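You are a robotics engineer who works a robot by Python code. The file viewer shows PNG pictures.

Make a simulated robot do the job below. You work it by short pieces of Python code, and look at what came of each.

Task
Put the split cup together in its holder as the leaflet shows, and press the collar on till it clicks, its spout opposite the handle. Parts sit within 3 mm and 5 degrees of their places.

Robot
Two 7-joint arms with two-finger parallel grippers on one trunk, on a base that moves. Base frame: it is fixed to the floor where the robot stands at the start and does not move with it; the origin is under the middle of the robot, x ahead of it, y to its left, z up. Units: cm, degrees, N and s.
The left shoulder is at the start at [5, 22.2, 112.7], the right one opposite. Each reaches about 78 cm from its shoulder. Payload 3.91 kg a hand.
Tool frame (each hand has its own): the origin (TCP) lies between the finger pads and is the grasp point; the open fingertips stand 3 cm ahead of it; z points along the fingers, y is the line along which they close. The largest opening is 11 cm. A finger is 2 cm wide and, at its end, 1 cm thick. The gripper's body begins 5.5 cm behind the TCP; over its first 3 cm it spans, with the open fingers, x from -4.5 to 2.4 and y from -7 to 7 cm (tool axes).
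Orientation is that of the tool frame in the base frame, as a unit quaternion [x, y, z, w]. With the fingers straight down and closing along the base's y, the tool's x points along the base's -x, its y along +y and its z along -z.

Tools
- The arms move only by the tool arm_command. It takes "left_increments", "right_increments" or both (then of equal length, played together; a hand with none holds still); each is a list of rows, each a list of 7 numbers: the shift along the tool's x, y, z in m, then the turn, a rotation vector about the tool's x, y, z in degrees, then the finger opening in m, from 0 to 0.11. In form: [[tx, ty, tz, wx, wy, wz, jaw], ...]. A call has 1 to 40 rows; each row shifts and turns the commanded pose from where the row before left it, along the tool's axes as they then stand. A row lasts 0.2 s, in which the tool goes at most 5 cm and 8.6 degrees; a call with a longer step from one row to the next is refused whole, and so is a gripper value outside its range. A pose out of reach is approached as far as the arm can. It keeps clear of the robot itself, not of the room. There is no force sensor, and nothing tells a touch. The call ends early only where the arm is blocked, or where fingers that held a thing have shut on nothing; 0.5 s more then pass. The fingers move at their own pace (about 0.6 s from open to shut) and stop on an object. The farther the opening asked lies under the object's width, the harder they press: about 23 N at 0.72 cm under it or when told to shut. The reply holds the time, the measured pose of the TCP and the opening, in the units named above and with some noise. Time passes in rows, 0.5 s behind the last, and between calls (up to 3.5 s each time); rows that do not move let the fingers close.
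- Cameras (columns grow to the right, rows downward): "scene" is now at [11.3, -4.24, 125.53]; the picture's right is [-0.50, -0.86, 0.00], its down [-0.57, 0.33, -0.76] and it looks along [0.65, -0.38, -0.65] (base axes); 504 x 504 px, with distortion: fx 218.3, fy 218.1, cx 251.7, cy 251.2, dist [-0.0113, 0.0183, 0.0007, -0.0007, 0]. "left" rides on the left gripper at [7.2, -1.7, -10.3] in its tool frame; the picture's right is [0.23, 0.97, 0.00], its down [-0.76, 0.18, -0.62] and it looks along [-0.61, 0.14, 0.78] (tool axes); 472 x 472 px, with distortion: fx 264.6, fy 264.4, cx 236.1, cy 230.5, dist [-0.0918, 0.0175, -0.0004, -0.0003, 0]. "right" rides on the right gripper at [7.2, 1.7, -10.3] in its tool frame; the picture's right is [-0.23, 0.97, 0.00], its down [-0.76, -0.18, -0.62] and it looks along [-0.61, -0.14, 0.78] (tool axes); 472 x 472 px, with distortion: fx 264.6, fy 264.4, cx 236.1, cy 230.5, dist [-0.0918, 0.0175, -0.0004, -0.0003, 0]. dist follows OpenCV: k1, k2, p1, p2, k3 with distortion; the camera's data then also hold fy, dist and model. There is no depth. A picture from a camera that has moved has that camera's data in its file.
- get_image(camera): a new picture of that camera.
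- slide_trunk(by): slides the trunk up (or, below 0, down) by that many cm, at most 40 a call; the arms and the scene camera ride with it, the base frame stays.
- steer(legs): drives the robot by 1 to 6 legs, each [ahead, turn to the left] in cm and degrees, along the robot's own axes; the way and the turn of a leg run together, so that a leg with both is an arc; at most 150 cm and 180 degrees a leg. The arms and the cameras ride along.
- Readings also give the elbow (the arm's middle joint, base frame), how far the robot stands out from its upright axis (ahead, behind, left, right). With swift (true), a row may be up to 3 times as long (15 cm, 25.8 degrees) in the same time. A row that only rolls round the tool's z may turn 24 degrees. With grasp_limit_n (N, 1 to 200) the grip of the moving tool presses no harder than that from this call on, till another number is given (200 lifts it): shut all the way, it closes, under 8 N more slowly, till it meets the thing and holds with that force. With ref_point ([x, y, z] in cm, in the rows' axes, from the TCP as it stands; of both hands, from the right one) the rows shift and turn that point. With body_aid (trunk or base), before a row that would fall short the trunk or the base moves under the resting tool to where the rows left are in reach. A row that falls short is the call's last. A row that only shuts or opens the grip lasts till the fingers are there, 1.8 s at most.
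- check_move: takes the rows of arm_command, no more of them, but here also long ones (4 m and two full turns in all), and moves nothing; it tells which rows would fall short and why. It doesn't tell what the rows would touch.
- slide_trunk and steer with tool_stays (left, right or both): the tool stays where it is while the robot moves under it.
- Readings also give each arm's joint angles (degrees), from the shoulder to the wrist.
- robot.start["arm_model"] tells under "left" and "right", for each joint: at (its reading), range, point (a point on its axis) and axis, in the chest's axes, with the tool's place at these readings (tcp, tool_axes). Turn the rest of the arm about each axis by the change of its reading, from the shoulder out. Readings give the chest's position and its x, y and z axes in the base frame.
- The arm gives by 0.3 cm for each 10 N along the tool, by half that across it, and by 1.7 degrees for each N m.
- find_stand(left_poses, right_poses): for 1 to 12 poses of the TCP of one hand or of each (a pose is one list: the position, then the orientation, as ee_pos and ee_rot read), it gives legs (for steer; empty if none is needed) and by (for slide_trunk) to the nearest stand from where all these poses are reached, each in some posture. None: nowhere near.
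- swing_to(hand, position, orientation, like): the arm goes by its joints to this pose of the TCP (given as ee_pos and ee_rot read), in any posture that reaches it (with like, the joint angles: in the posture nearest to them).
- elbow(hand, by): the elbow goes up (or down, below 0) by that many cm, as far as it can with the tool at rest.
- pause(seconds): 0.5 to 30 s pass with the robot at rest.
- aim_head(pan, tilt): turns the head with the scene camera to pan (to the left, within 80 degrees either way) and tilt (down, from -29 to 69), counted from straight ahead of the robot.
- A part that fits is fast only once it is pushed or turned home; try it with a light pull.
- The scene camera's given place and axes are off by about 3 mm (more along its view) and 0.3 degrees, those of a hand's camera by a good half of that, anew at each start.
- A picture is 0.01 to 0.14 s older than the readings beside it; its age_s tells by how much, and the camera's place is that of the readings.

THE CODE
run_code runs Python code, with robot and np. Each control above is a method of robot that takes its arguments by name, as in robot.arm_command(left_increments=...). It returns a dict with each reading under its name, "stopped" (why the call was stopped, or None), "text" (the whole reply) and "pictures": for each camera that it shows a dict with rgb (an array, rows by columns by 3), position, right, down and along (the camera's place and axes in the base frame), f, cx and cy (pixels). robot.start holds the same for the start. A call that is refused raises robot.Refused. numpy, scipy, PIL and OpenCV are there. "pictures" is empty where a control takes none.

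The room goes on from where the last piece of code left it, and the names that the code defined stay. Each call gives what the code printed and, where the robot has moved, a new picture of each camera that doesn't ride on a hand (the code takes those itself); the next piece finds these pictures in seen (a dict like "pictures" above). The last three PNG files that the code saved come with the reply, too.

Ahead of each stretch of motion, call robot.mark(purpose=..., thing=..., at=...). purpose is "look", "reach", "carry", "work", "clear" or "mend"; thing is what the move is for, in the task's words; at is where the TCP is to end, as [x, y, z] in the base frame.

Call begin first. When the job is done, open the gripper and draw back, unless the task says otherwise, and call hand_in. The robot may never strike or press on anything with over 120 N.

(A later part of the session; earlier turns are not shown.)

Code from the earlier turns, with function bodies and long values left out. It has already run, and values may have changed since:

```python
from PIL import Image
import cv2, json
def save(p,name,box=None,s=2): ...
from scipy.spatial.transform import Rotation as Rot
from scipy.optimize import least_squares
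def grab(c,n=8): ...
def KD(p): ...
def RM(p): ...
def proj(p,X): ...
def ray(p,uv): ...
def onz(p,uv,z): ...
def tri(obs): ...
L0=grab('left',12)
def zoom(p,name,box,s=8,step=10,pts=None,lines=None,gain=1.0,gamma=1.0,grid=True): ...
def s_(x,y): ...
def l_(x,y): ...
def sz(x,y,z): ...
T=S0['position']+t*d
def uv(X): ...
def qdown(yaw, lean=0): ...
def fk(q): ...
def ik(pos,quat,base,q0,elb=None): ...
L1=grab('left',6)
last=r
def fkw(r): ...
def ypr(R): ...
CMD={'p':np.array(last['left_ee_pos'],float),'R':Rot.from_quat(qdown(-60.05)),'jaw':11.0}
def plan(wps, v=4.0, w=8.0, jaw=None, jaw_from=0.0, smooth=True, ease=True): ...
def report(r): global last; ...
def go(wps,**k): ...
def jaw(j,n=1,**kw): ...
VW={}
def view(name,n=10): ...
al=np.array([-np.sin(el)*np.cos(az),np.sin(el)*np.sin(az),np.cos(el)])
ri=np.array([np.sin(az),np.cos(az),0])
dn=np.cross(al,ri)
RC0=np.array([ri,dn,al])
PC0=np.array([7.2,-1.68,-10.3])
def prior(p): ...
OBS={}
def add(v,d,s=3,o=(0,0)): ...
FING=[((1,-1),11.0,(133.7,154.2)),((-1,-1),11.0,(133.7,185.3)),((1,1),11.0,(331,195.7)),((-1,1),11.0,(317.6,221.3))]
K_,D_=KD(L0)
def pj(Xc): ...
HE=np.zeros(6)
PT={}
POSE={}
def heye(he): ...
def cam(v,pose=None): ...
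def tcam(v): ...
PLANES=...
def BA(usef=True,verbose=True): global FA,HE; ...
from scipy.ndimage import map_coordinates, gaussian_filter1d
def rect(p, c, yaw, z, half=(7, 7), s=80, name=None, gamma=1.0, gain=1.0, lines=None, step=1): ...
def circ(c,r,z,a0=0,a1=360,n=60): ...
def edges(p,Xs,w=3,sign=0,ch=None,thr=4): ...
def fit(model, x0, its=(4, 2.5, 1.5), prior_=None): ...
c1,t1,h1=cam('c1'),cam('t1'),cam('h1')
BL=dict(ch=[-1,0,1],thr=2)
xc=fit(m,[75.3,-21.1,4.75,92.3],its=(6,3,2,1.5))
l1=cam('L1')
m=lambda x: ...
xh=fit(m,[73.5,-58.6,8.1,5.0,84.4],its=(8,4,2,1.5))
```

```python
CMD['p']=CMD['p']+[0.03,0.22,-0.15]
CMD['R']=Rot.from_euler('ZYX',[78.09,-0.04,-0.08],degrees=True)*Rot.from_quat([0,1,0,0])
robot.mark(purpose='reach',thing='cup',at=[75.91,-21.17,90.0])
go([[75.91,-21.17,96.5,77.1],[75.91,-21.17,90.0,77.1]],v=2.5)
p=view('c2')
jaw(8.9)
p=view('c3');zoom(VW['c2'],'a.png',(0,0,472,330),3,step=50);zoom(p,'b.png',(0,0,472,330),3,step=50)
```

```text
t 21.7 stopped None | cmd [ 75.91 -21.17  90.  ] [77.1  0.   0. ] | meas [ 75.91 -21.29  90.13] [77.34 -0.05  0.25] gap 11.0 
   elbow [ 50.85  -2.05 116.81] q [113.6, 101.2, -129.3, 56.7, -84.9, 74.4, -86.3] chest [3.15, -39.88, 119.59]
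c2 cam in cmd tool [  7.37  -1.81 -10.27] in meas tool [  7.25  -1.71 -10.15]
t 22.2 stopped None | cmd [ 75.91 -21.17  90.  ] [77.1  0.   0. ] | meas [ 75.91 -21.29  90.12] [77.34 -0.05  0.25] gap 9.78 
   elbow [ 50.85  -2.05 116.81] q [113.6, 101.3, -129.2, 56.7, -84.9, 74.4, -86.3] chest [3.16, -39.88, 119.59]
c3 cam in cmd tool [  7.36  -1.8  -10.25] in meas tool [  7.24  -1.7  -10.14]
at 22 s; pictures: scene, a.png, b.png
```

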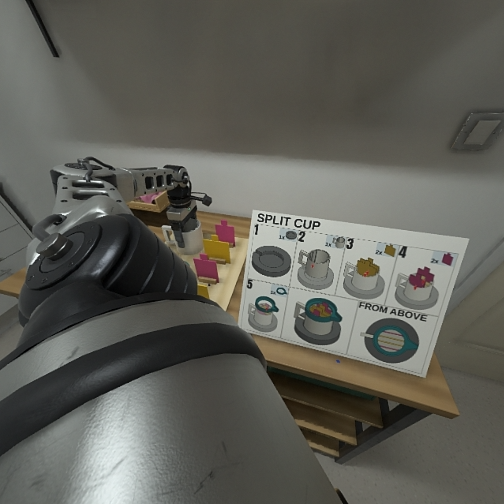

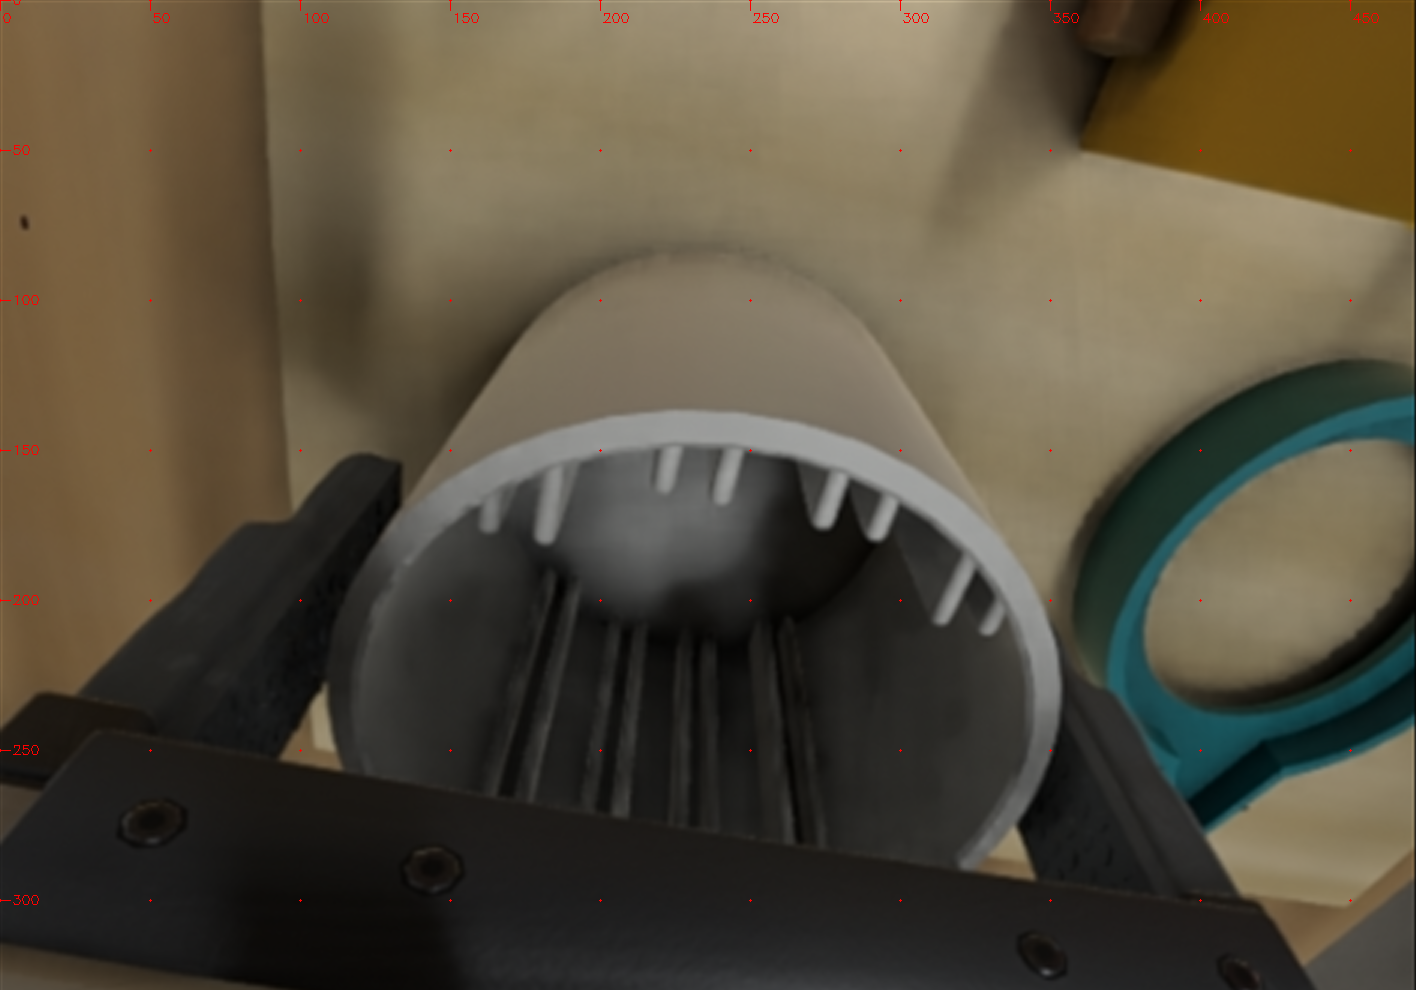

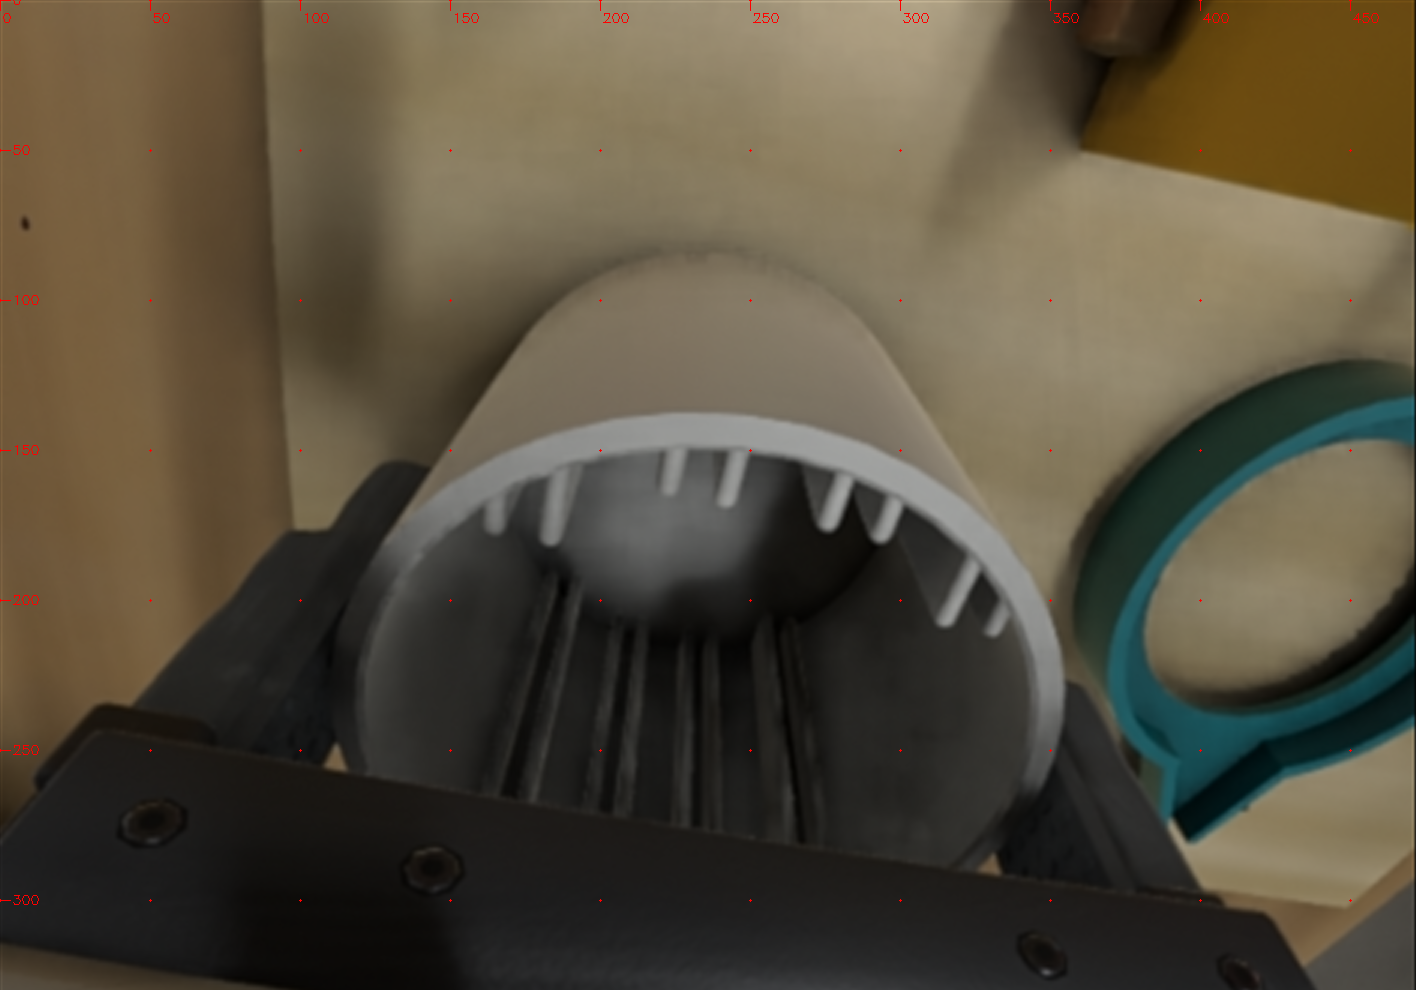

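```python
robot.mark(purpose='carry',thing='cup',at=[73.36,-59.0,90.1])
go([[75.91,-21.3,98,77.1],[75.7,-25.5,103.5,80],[74.7,-37,104,91],[73.8,-47.5,103,101]],v=3.5,w=5)
p=view('h2');zoom(p,'a.png',(0,0,472,330),3,step=50,lines=[proj(cam('h2'),circ(xh,xh[2],xh[4],20,200)),proj(cam('h2'),circ(xh,xh[3],xh[4],20,200))])
S4=grab('scene',6);zoom(S4,'b.png',(130,60,380,300),5,step=20,pts=proj(S4,[T,last['left_elbow']]))
```

```text
t 23.9 stopped stopped in row 7 (left hand): the held thing left the tool; the commanded pose is now the measured one | cmd [ 73.8 -47.5 103. ] [101.   0.   0.] | meas [ 75.3  -30.78 103.96] [84.57 -0.06  0.41] gap 8.91 
   elbow [ 53.    -3.57 118.89] q [112.1, 96.1, -101.5, 68.2, -96.0, 99.3, -63.4] chest [3.16, -39.93, 119.59]
time_s: 23.9
left_ee_pos: [75.3, -30.78, 103.96]
left_ee_rot: [-0.673, 0.74, 0.003, -0.002]
left_finger_gap: 8.91
left_joint angles: [112.1, 96.1, -101.5, 68.2, -96.0, 99.3, -63.4]
left_elbow: [50.21, -17.34, 118.89]
right_ee_pos: [-9.64, -84.63, 124.0]
right_ee_rot: [0.5, 0.866, 0.0, 0.0]
right_finger_gap: 11.0
right_joint angles: [-3.9, 121.8, 31.3, 107.8, -50.9, 101.7, -148.0]
right_elbow: [-33.67, -70.31, 135.99]
left joints allow a turn about the tool's z of: [100.0, -230.0]
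trunk travel left (down, up): [-43.8, 4.4]
robot x, y, heading: [3.22, -39.66, -60.3]
stands out: [37.8, 29.3, 73.1, 54.4]
chest position: [3.16, -39.93, 119.59]
chest axes: [[0.499, -0.8666, -0.0004], [0.8666, 0.499, 0.0003], [0.0, -0.0005, 1.0]]
head pan, tilt: [60.0, 39.9]
stopped in row 7 (left hand): the held thing left the tool; the commanded pose is now the measured one
Traceback (most recent call last):
  File "code18", line 3, in <module>
    go([[75.91,-21.3,98,77.1],[75.7,-25.5,103.5,80],[74.7,-37,104,91],[73.8,-47.5,103,101]],v=3.5,w=5)
    ~~^^^^^^^^^^^^^^^^^^^^^^^^^^^^^^^^^^^^^^^^^^^^^^^^^^^^^^^^^^^^^^^^^^^^^^^^^^^^^^^^^^^^^^^^^^^^^^^^
  File "code11", line 55, in go
    if r['stopped']: raise RuntimeError('stopped')
                     ^^^^^^^^^^^^^^^^^^^^^^^^^^^^^
RuntimeError: stopped
at 24 s; pictures: scene
```

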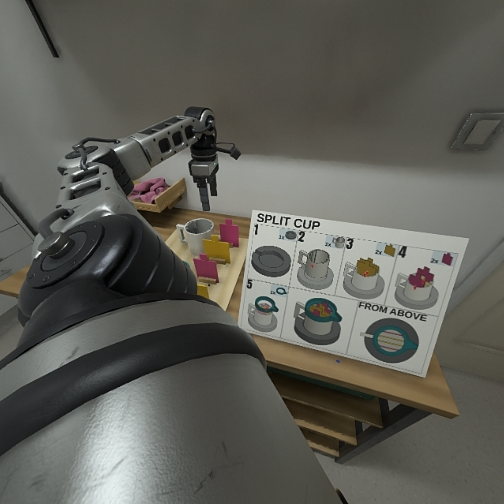

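```python
def resync():
    p=grab('left',1);p['read']=last;t,R=prior(p);CMD['p']=t;CMD['R']=R
resync()
p=view('m1');zoom(p,'a.png',(0,0,472,330),3,step=50)
S4=grab('scene',8);zoom(S4,'b.png',(150,170,290,290),10,step=20)
```

```text
m1 cam in cmd tool [  7.23  -1.69 -10.31] in meas tool [  7.24  -1.72 -10.33]
at 24 s; pictures: a.png, b.png
```

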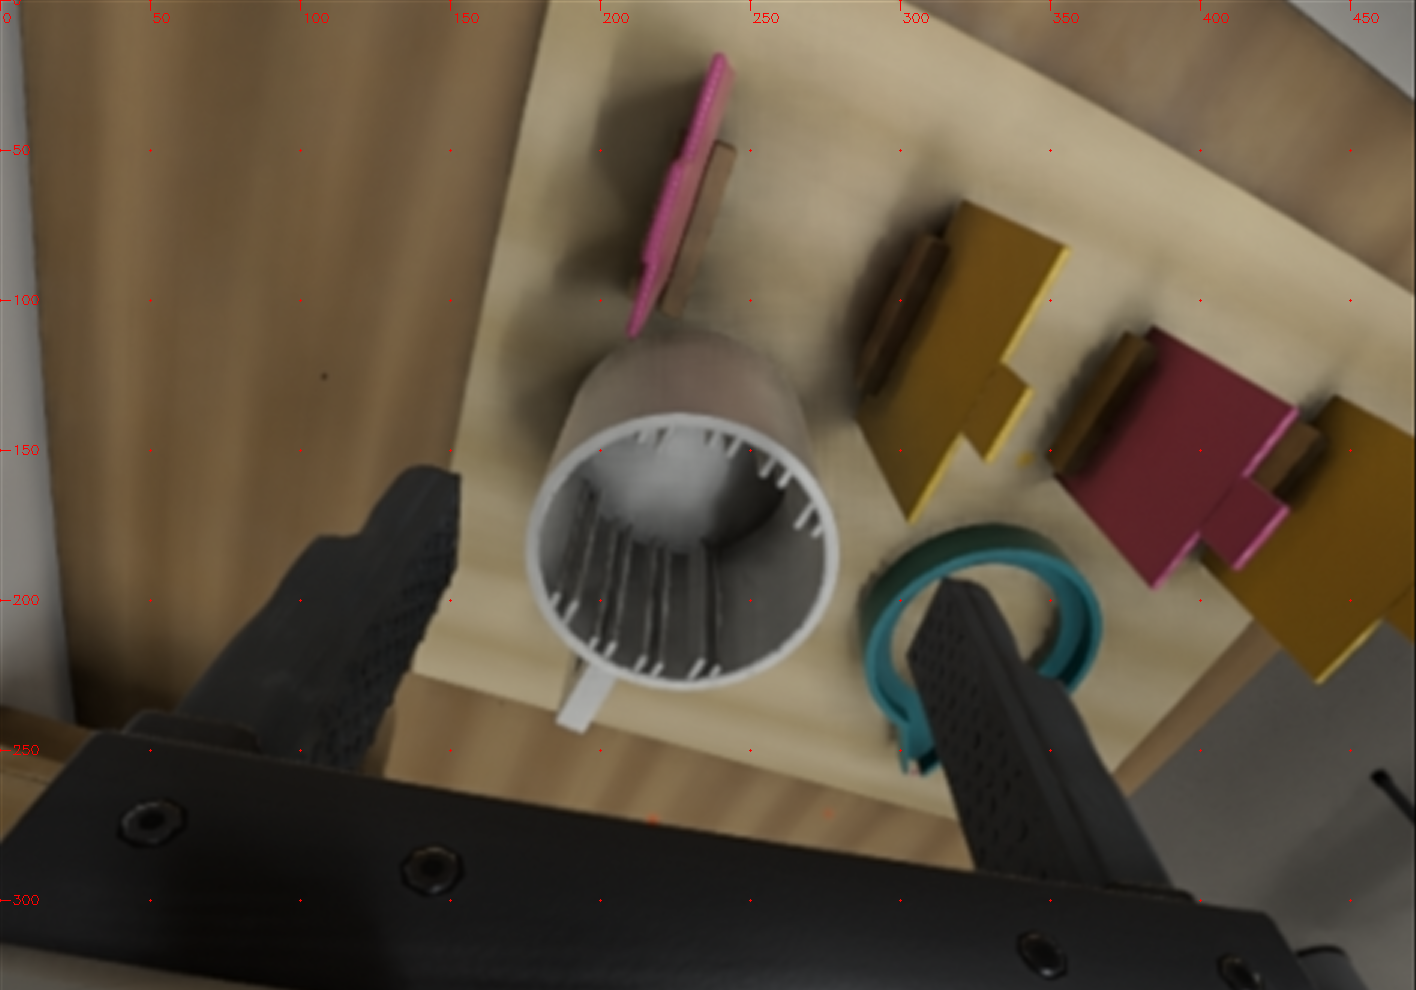

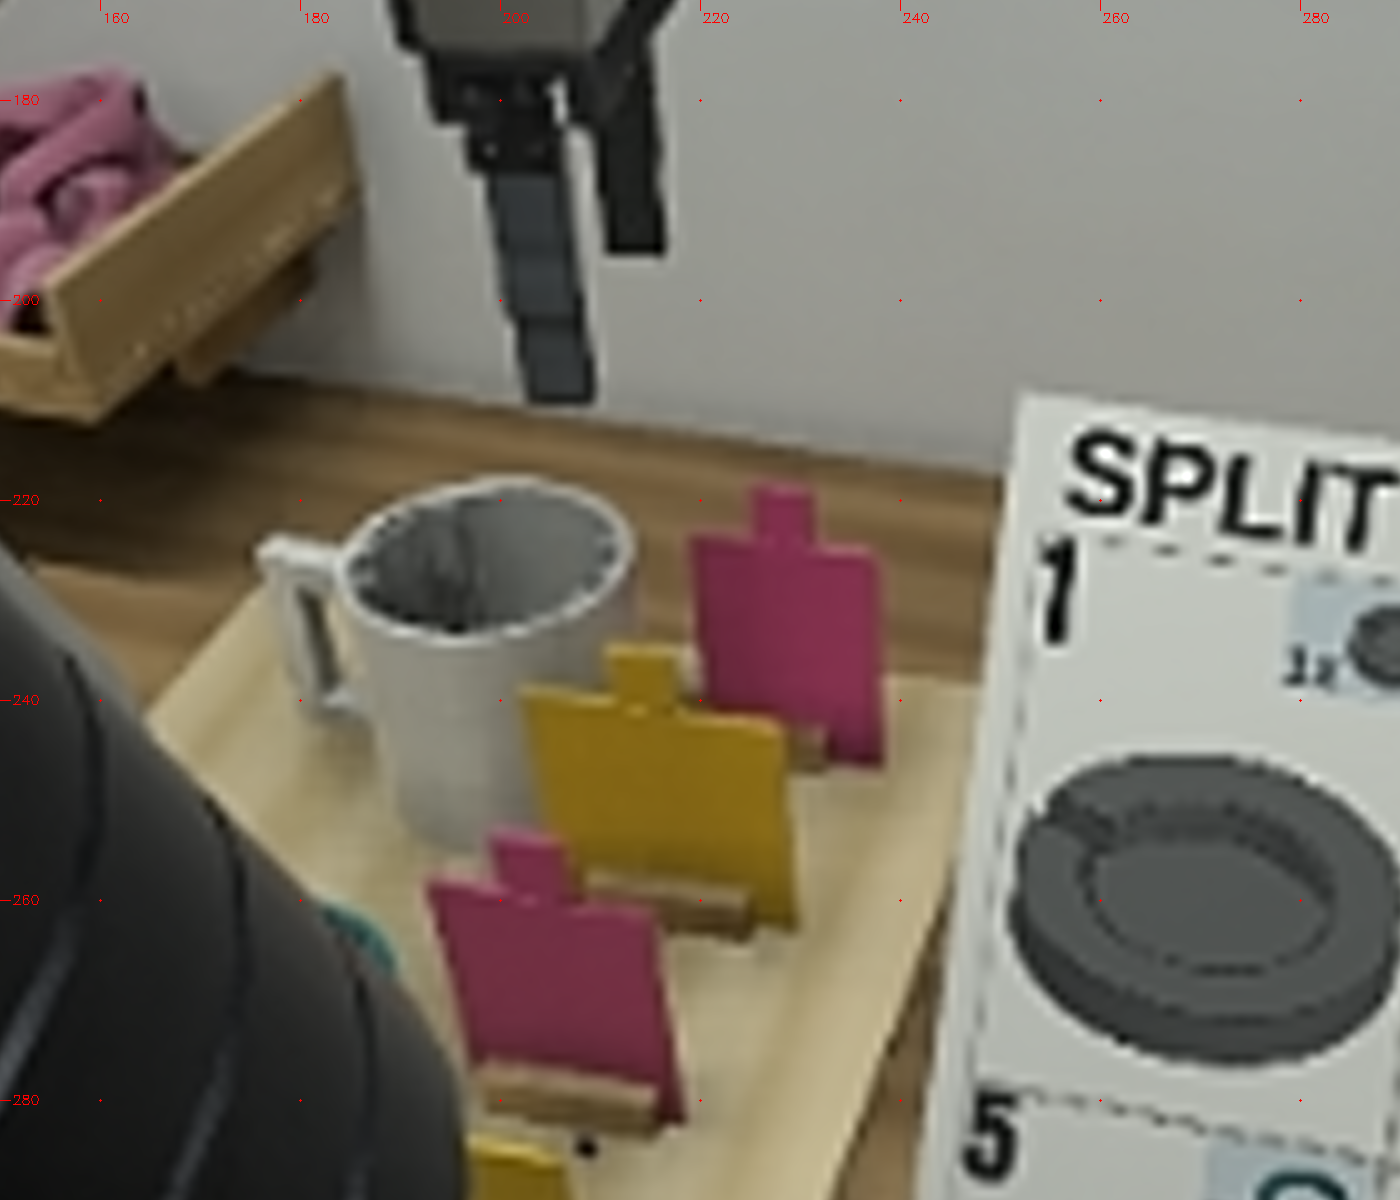

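```python
add('m1',dict(spT=(324,376),spY2=(1025,459),spO=(652,820),spO2=(828,813),trayBL=(409,671),Y2topL=(910,521),P1topR=(1296,407),Y1topL=(1320,683)))
BA(True)
m1=cam('m1');c1,t1,h1=cam('c1'),cam('t1'),cam('h1')
q=onz(m1,[[175.5,183],[279.5,185],[227,137.5],[229,230]],92.27);print(q)
m=lambda x:[(m1,circ(x,x[2],92.27),BL)]
xc2=fit(m,[*q[2:].mean(0)[:2],4.87],its=(6,3,2,1.5))
RIB=[(s*b,a0,a1) for s in (1,-1) for b,a0,a1 in [(0.58,3.75,4.4),(1.2,3.75,4.25),(2.36,2.85,3.75),(2.98,2.85,3.3)]]
def ribfit(p,c,yaw,z,sides=(1,-1),which=range(8),verbose=True):
    # lateral offset of each rib top against the model
    a=np.array([np.cos(np.radians(yaw)),np.sin(np.radians(yaw)),0]);b=np.array([-a[1],a[0],0]);g=p['f32'].mean(2);out={}
    for sd in sides:
        o=[]
        for i in which:
            bb,a0,a1=RIB[i]
            A,B=np.meshgrid(np.linspace(a0+0.1,a1-0.2,8)*sd,bb+np.arange(-0.3,0.301,0.005))
            q=pj((np.array([c[0],c[1],z])+A[...,None]*a+B[...,None]*b-p['position'])@RM(p).T)
            pr=map_coordinates(g,[q[...,1],q[...,0]],order=3).mean(1);d=gaussian_filter1d(pr,4,order=1,mode='nearest')
            sc=d[:-40]-d[40:];k=sc.argmax()
            i0=max(k-10,0)+d[max(k-10,0):k+11].argmax();i1=k+30+d[k+30:k+51].argmin()
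            o.append((i0+i1)/2*0.005-0.3)
        out[sd]=np.array(o)
        if verbose: print('side',sd,np.round(o,3).tolist(),'median',np.median(o).round(3))
    return out
o=ribfit(c1,xc,77.1,xc[3]);print(77.1+np.degrees(np.median(o[1]-o[-1])/7.3))
rect(m1,xc2,69,92.27,half=(9,6),s=85,name='a.png')
tc=tcam('c3')
m=lambda x:[(tc,circ(x,x[2],x[3],-80,100),dict(thr=3)),(tc,circ(x,x[2]-0.4,x[3],50,110,20),dict(thr=3))]
xt=fit(m,[0,0,4.87,-2.2],its=(6,3,2,1.5),prior_=lambda x:[(x[2]-4.87)*100])
zoom(tc,'b.png',(0,60,400,310),3.7,step=50,gamma=0.6,lines=[proj(tc,circ(xt,xt[2],xt[3])),proj(tc,circ(xt,xt[2],xt[3]+9.47))]+[proj(tc,[[.94,b,-4],[.94,b,2.88],[-.94,b,2.88],[-.94,b,-4]]) for b in (-4.89,4.89)])
```

```text
HE [ 0.05  0.12  0.24 -0.05  0.03 -0.01] sd [0.03 0.03 0.14 0.07 0.1  0.08] finger [0.94 2.87] cost 20.5
L0 [ 0.03  0.03  0.01  0.02 -0.04  0.03] rms 0.12 max 0.3 
L1 [-0.04 -0.03 -0.   -0.01  0.06  0.  ] rms 0.17 max 0.41 
c1 [ 0.04 -0.02 -0.    0.02 -0.01 -0.03] rms 0.11 max 0.33 ('vs cmd', array([-0.01,  0.18, -0.16]), array([78.06,  0.  , -0.11]))
h1 [ 0.01  0.04  0.01  0.03 -0.02  0.01] rms 0.25 max 0.56 ('vs cmd', array([ 0.07,  0.23, -0.08]), array([78.17, -0.13, -0.03]))
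m1 [ 0.01  0.04 -0.02 -0.01  0.02  0.02] rms 0.2 max 0.59 ('vs cmd', array([ 0.01,  0.04, -0.02]), array([84.64, -0.1 ,  0.42]))
t1 [-0.05 -0.06  0.   -0.04 -0.01 -0.03] rms 0.19 max 0.4 ('vs cmd', array([ 0.06,  0.24, -0.13]), array([78.03, -0.04, -0.13]))
[ 0.13 -0.06  0.03  0.09 -0.1  -0.02  0.04 -0.02]
[[ 80.08 -25.75  92.27]
 [ 70.49 -26.8   92.27]
 [ 75.85 -30.58  92.27]
 [ 74.51 -20.86  92.27]]
fit [75.252, -25.722, 4.892] n,med,mad [(58, 0.0, 0.1)]
side 1 [-0.003, -0.003, 0.005, 0.003, 0.003, 0.003, 0.018, 0.023] median 0.003
side -1 [0.005, 0.015, -0.003, -0.005, 0.013, -0.005, 0.02, 0.005] median 0.005
77.119621842299
fit [-0.121, 0.015, 4.87, -2.285] n,med,mad [(58, -0.02, 0.11), (10, 0.92, 1.3)]
at 24 s; pictures: a.png, b.png
```

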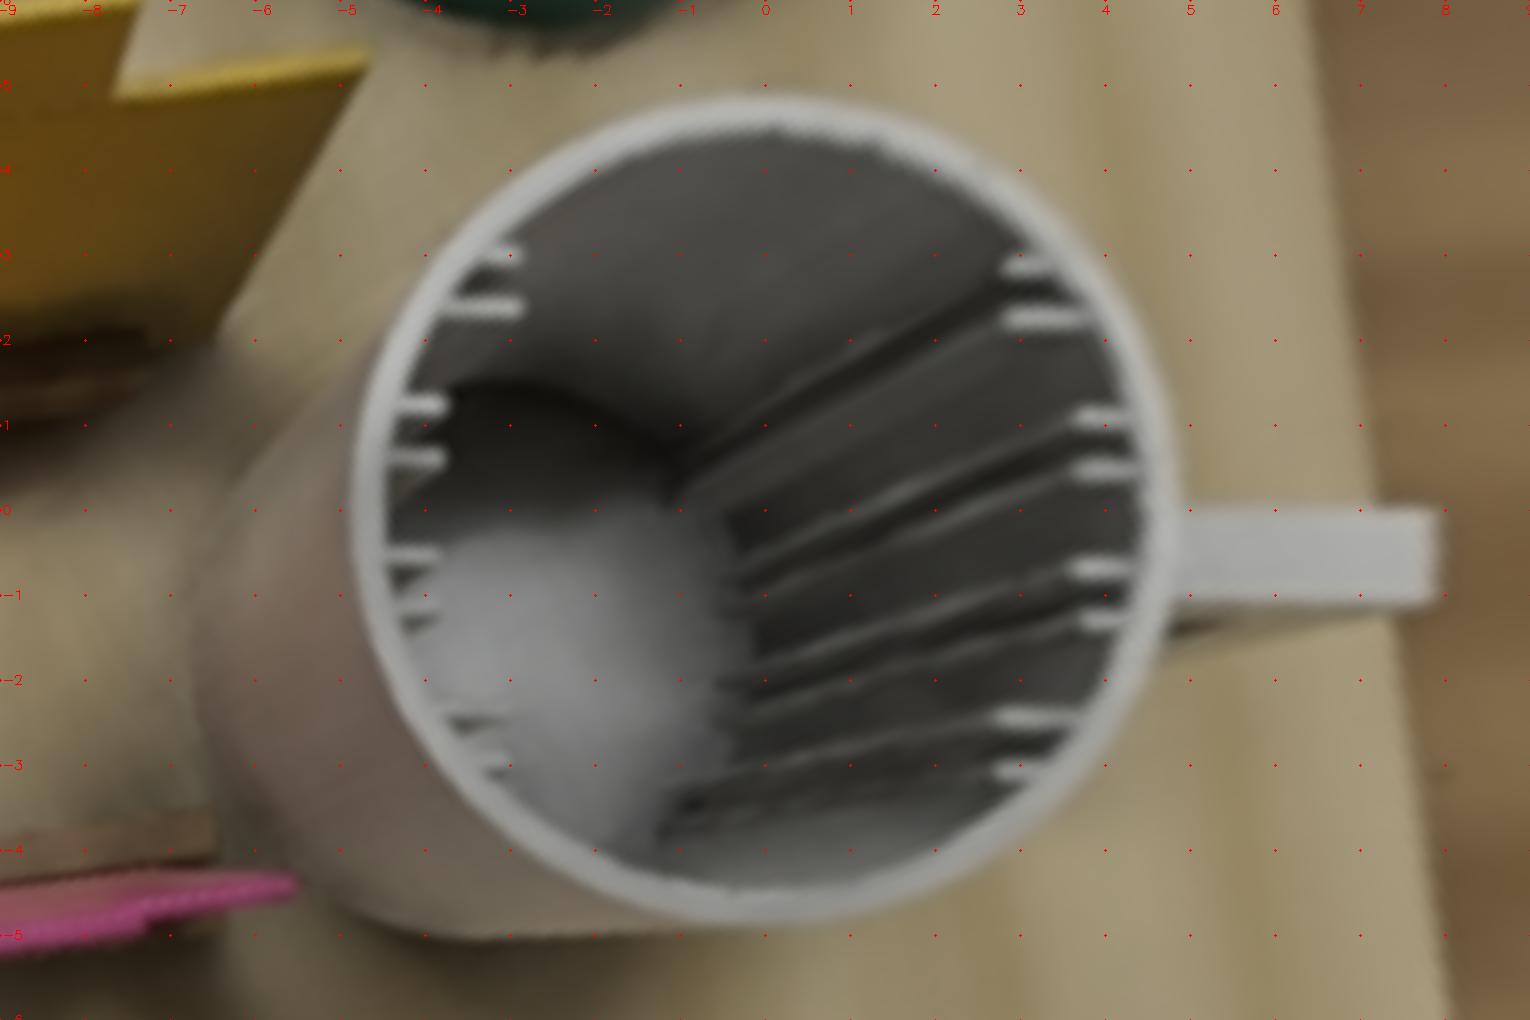

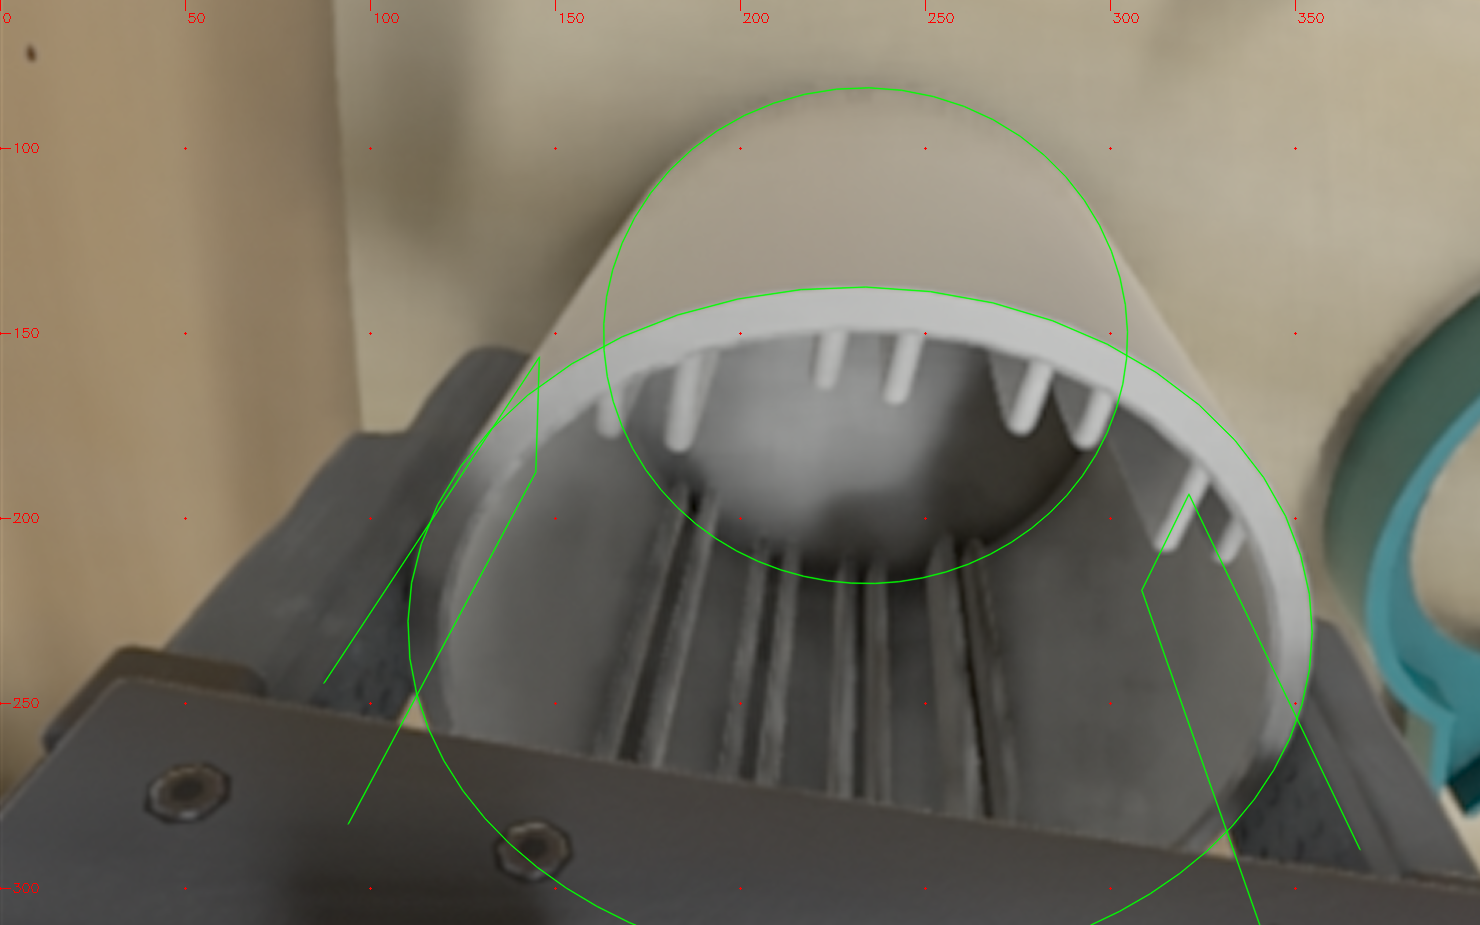

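```python
o=ribfit(m1,xc2,68.05,92.27,which=range(4));yc=68.05+np.degrees(np.median(o[1]-o[-1])/7.3);print(yc)
CMD['p'],CMD['R']=POSE['m1'][0].copy(),POSE['m1'][1]
robot.mark(purpose='mend',thing='cup',at=[75.25,-25.72,89.2])
go([[75.25,-25.72,98,yc],[75.25,-25.72,95.5,yc],[75.25,-25.72,89.2,yc]],v=2.5,w=6,jaw=11)
p=view('c4')
jaw(0,n=3)
p=view('c5')
def cupin(v):
    tc=tcam(v)
    m=lambda x:[(tc,circ(x,4.87,x[2],-75,90),dict(thr=3))]
    return fit(m,[0,0,-3.05],its=(10,6,3,2,1.5))
cupin('c4');cupin('c5')
zoom(p,'a.png',(0,0,472,330),3,step=50)
```

```text
side 1 [-0.032, -0.047, -0.037, -0.06] median -0.042
side -1 [-0.02, -0.022, -0.02, -0.032] median -0.021
67.8832143404585
t 25.9 stopped None | cmd [ 75.25 -25.72  89.2 ] [67.88  0.    0.  ] | meas [ 75.24 -25.84  89.19] [68.24 -0.09 -0.06] gap 11.01 
   elbow [ 52.03  -2.94 117.77] q [104.8, 97.6, -126.4, 62.4, -81.5, 69.9, -87.9] chest [3.16, -39.89, 119.62]
c4 cam in cmd tool [  7.3   -1.81 -10.28] in meas tool [  7.17  -1.74 -10.3 ]
t 26.9 stopped None | cmd [ 75.25 -25.72  89.2 ] [67.88  0.    0.  ] | meas [ 75.24 -25.82  89.2 ] [68.24 -0.09 -0.06] gap 9.77 
   elbow [ 52.03  -2.94 117.77] q [104.8, 97.7, -126.3, 62.5, -81.5, 69.9, -87.9] chest [3.16, -39.88, 119.62]
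c5 cam in cmd tool [  7.29  -1.81 -10.3 ] in meas tool [  7.18  -1.74 -10.31]
fit [0.007, -0.011, -3.047] n,med,mad [(59, -0.0, 0.11)]
fit [0.022, 0.004, -3.032] n,med,mad [(59, -0.0, 0.1)]
at 27 s; pictures: scene, a.png
```

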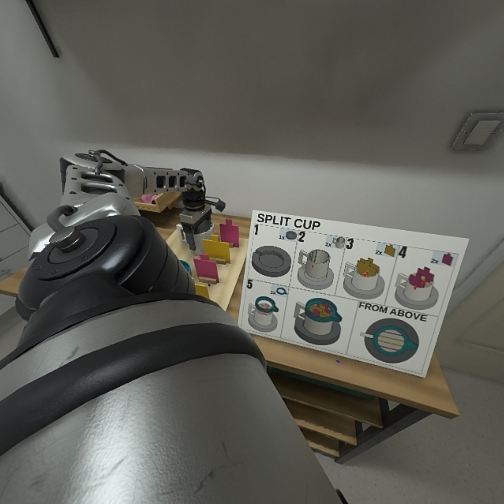

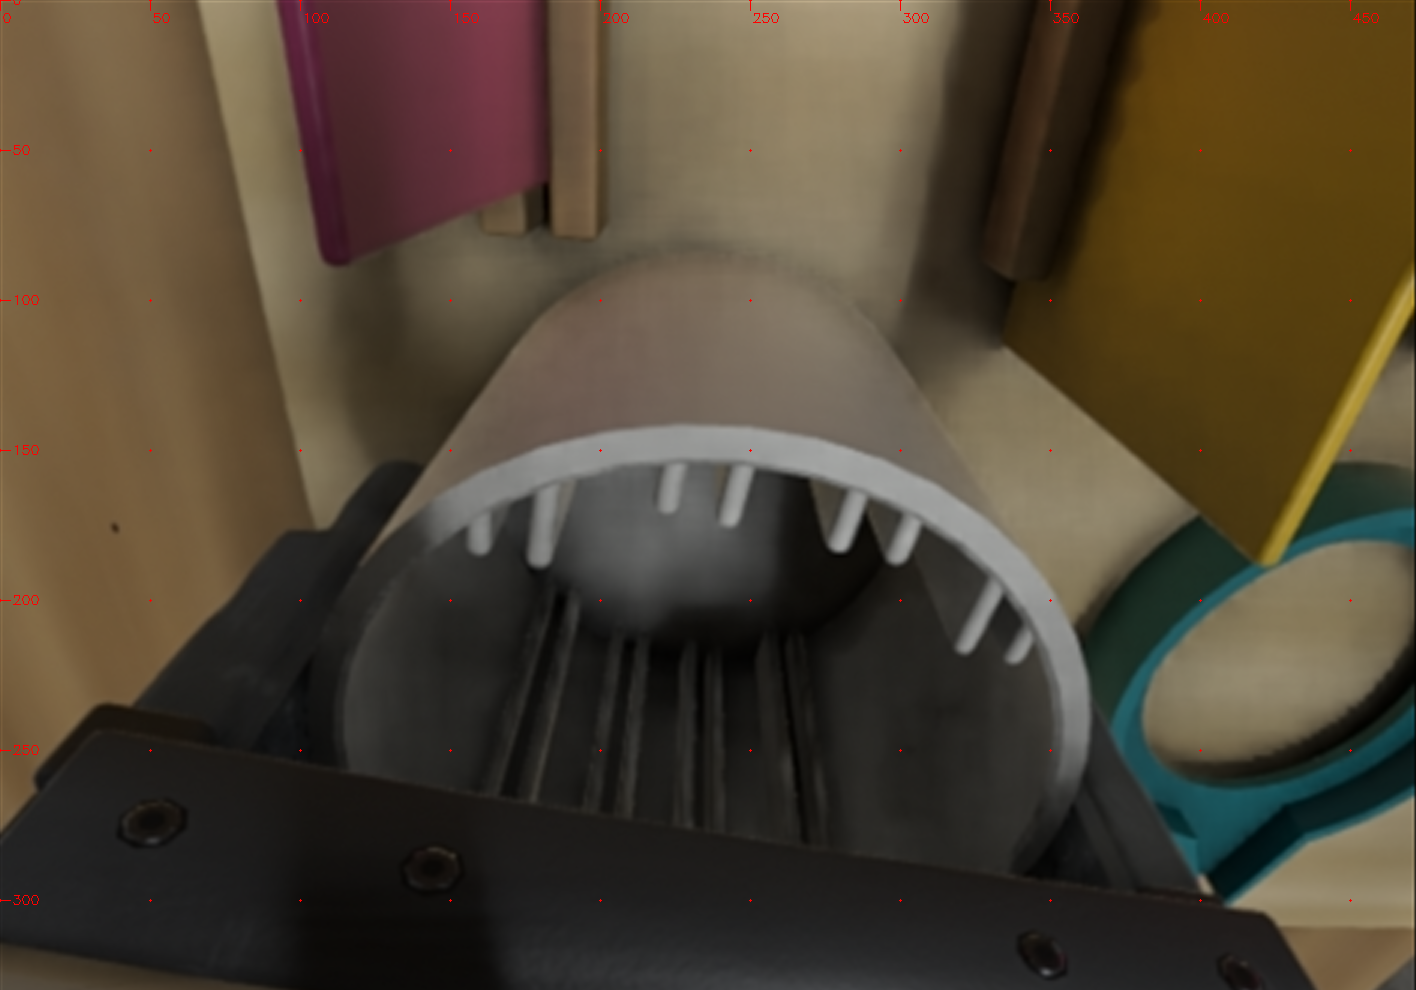

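```python
go([[75.25,-25.72,90.7,yc]],v=0.8)
p=view('c6');cupin('c6')
r=robot.pause(seconds=1);report(r)
p=view('c7');cupin('c7')
zoom(p,'a.png',(0,0,472,330),3,step=50)
```

```text
t 27.9 stopped None | cmd [ 75.25 -25.72  90.7 ] [67.88  0.    0.  ] | meas [ 75.25 -25.86  90.75] [68.24 -0.09 -0.06] gap 9.77 
   elbow [ 52.01  -2.34 117.82] q [105.1, 99.1, -122.2, 63.9, -84.5, 73.4, -87.2] chest [3.17, -39.88, 119.62]
c6 cam in cmd tool [  7.3   -1.88 -10.38] in meas tool [  7.16  -1.79 -10.34]
fit [0.021, 0.005, -3.028] n,med,mad [(60, -0.0, 0.1)]
t 28.9 stopped None | cmd [ 75.25 -25.72  90.7 ] [67.88  0.    0.  ] | meas [ 75.25 -25.87  90.72] [68.24 -0.09 -0.06] gap 9.77 
   elbow [ 52.01  -2.34 117.82] q [105.1, 99.0, -122.2, 63.8, -84.4, 73.4, -87.2] chest [3.18, -39.88, 119.62]
c7 cam in cmd tool [  7.31  -1.88 -10.35] in meas tool [  7.16  -1.79 -10.34]
fit [0.023, 0.001, -3.036] n,med,mad [(58, 0.0, 0.1)]
at 29 s; pictures: scene, a.png
```

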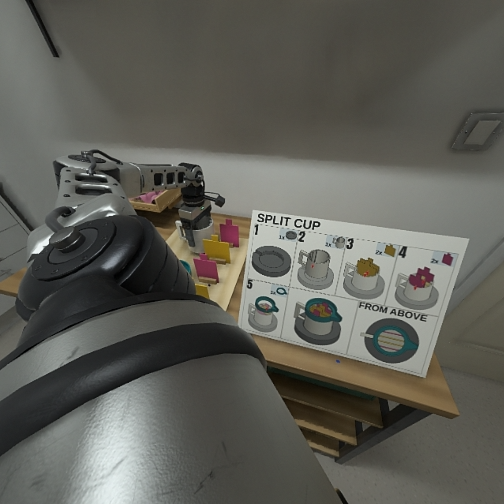

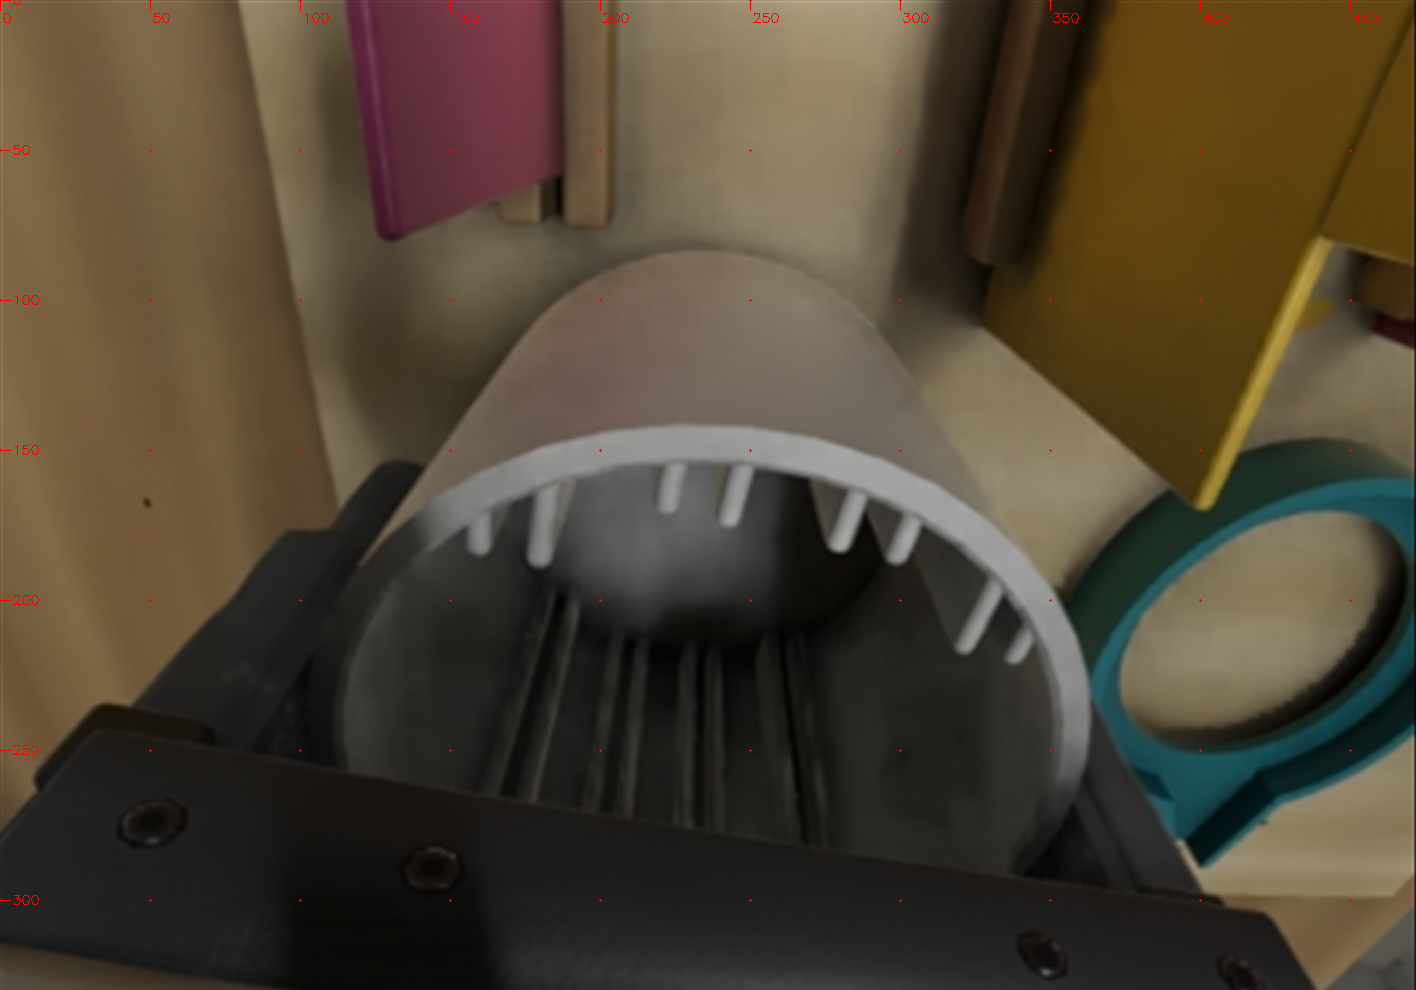

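```python
robot.mark(purpose='carry',thing='cup',at=[73.36,-59.0,89.3])
go([[75.25,-25.72,98.8,yc],[75.2,-27.5,102.2,yc+2],[74.7,-37,102.5,85],[73.8,-47.5,102,101]],v=2.3,w=4)
p=view('h2');cupin('h2');zoom(p,'a.png',(0,0,472,330),3,step=50,lines=[proj(cam('h2'),circ(xh,xh[2],xh[4],20,200)),proj(cam('h2'),circ(xh,xh[3],xh[4],20,200))])
S4=grab('scene',6);zoom(S4,'b.png',(130,60,380,300),5,step=20,pts=proj(S4,[T,last['left_elbow']]))
```

```text
t 32.3 stopped None | cmd [ 73.8 -47.5 102. ] [101.   0.   0.] | meas [ 73.68 -47.5  102.1 ] [100.87   0.     0.  ] gap 9.77 
   elbow [ 58.73 -11.3  121.32] q [103.6, 76.3, -105.2, 67.6, -86.4, 89.5, -28.2] chest [3.18, -39.89, 119.63]
h2 cam in cmd tool [  7.28  -1.64 -10.33] in meas tool [  7.3   -1.78 -10.23]
fit [0.02, 0.006, -3.025] n,med,mad [(60, -0.0, 0.1)]
at 32 s; pictures: scene, a.png, b.png
```

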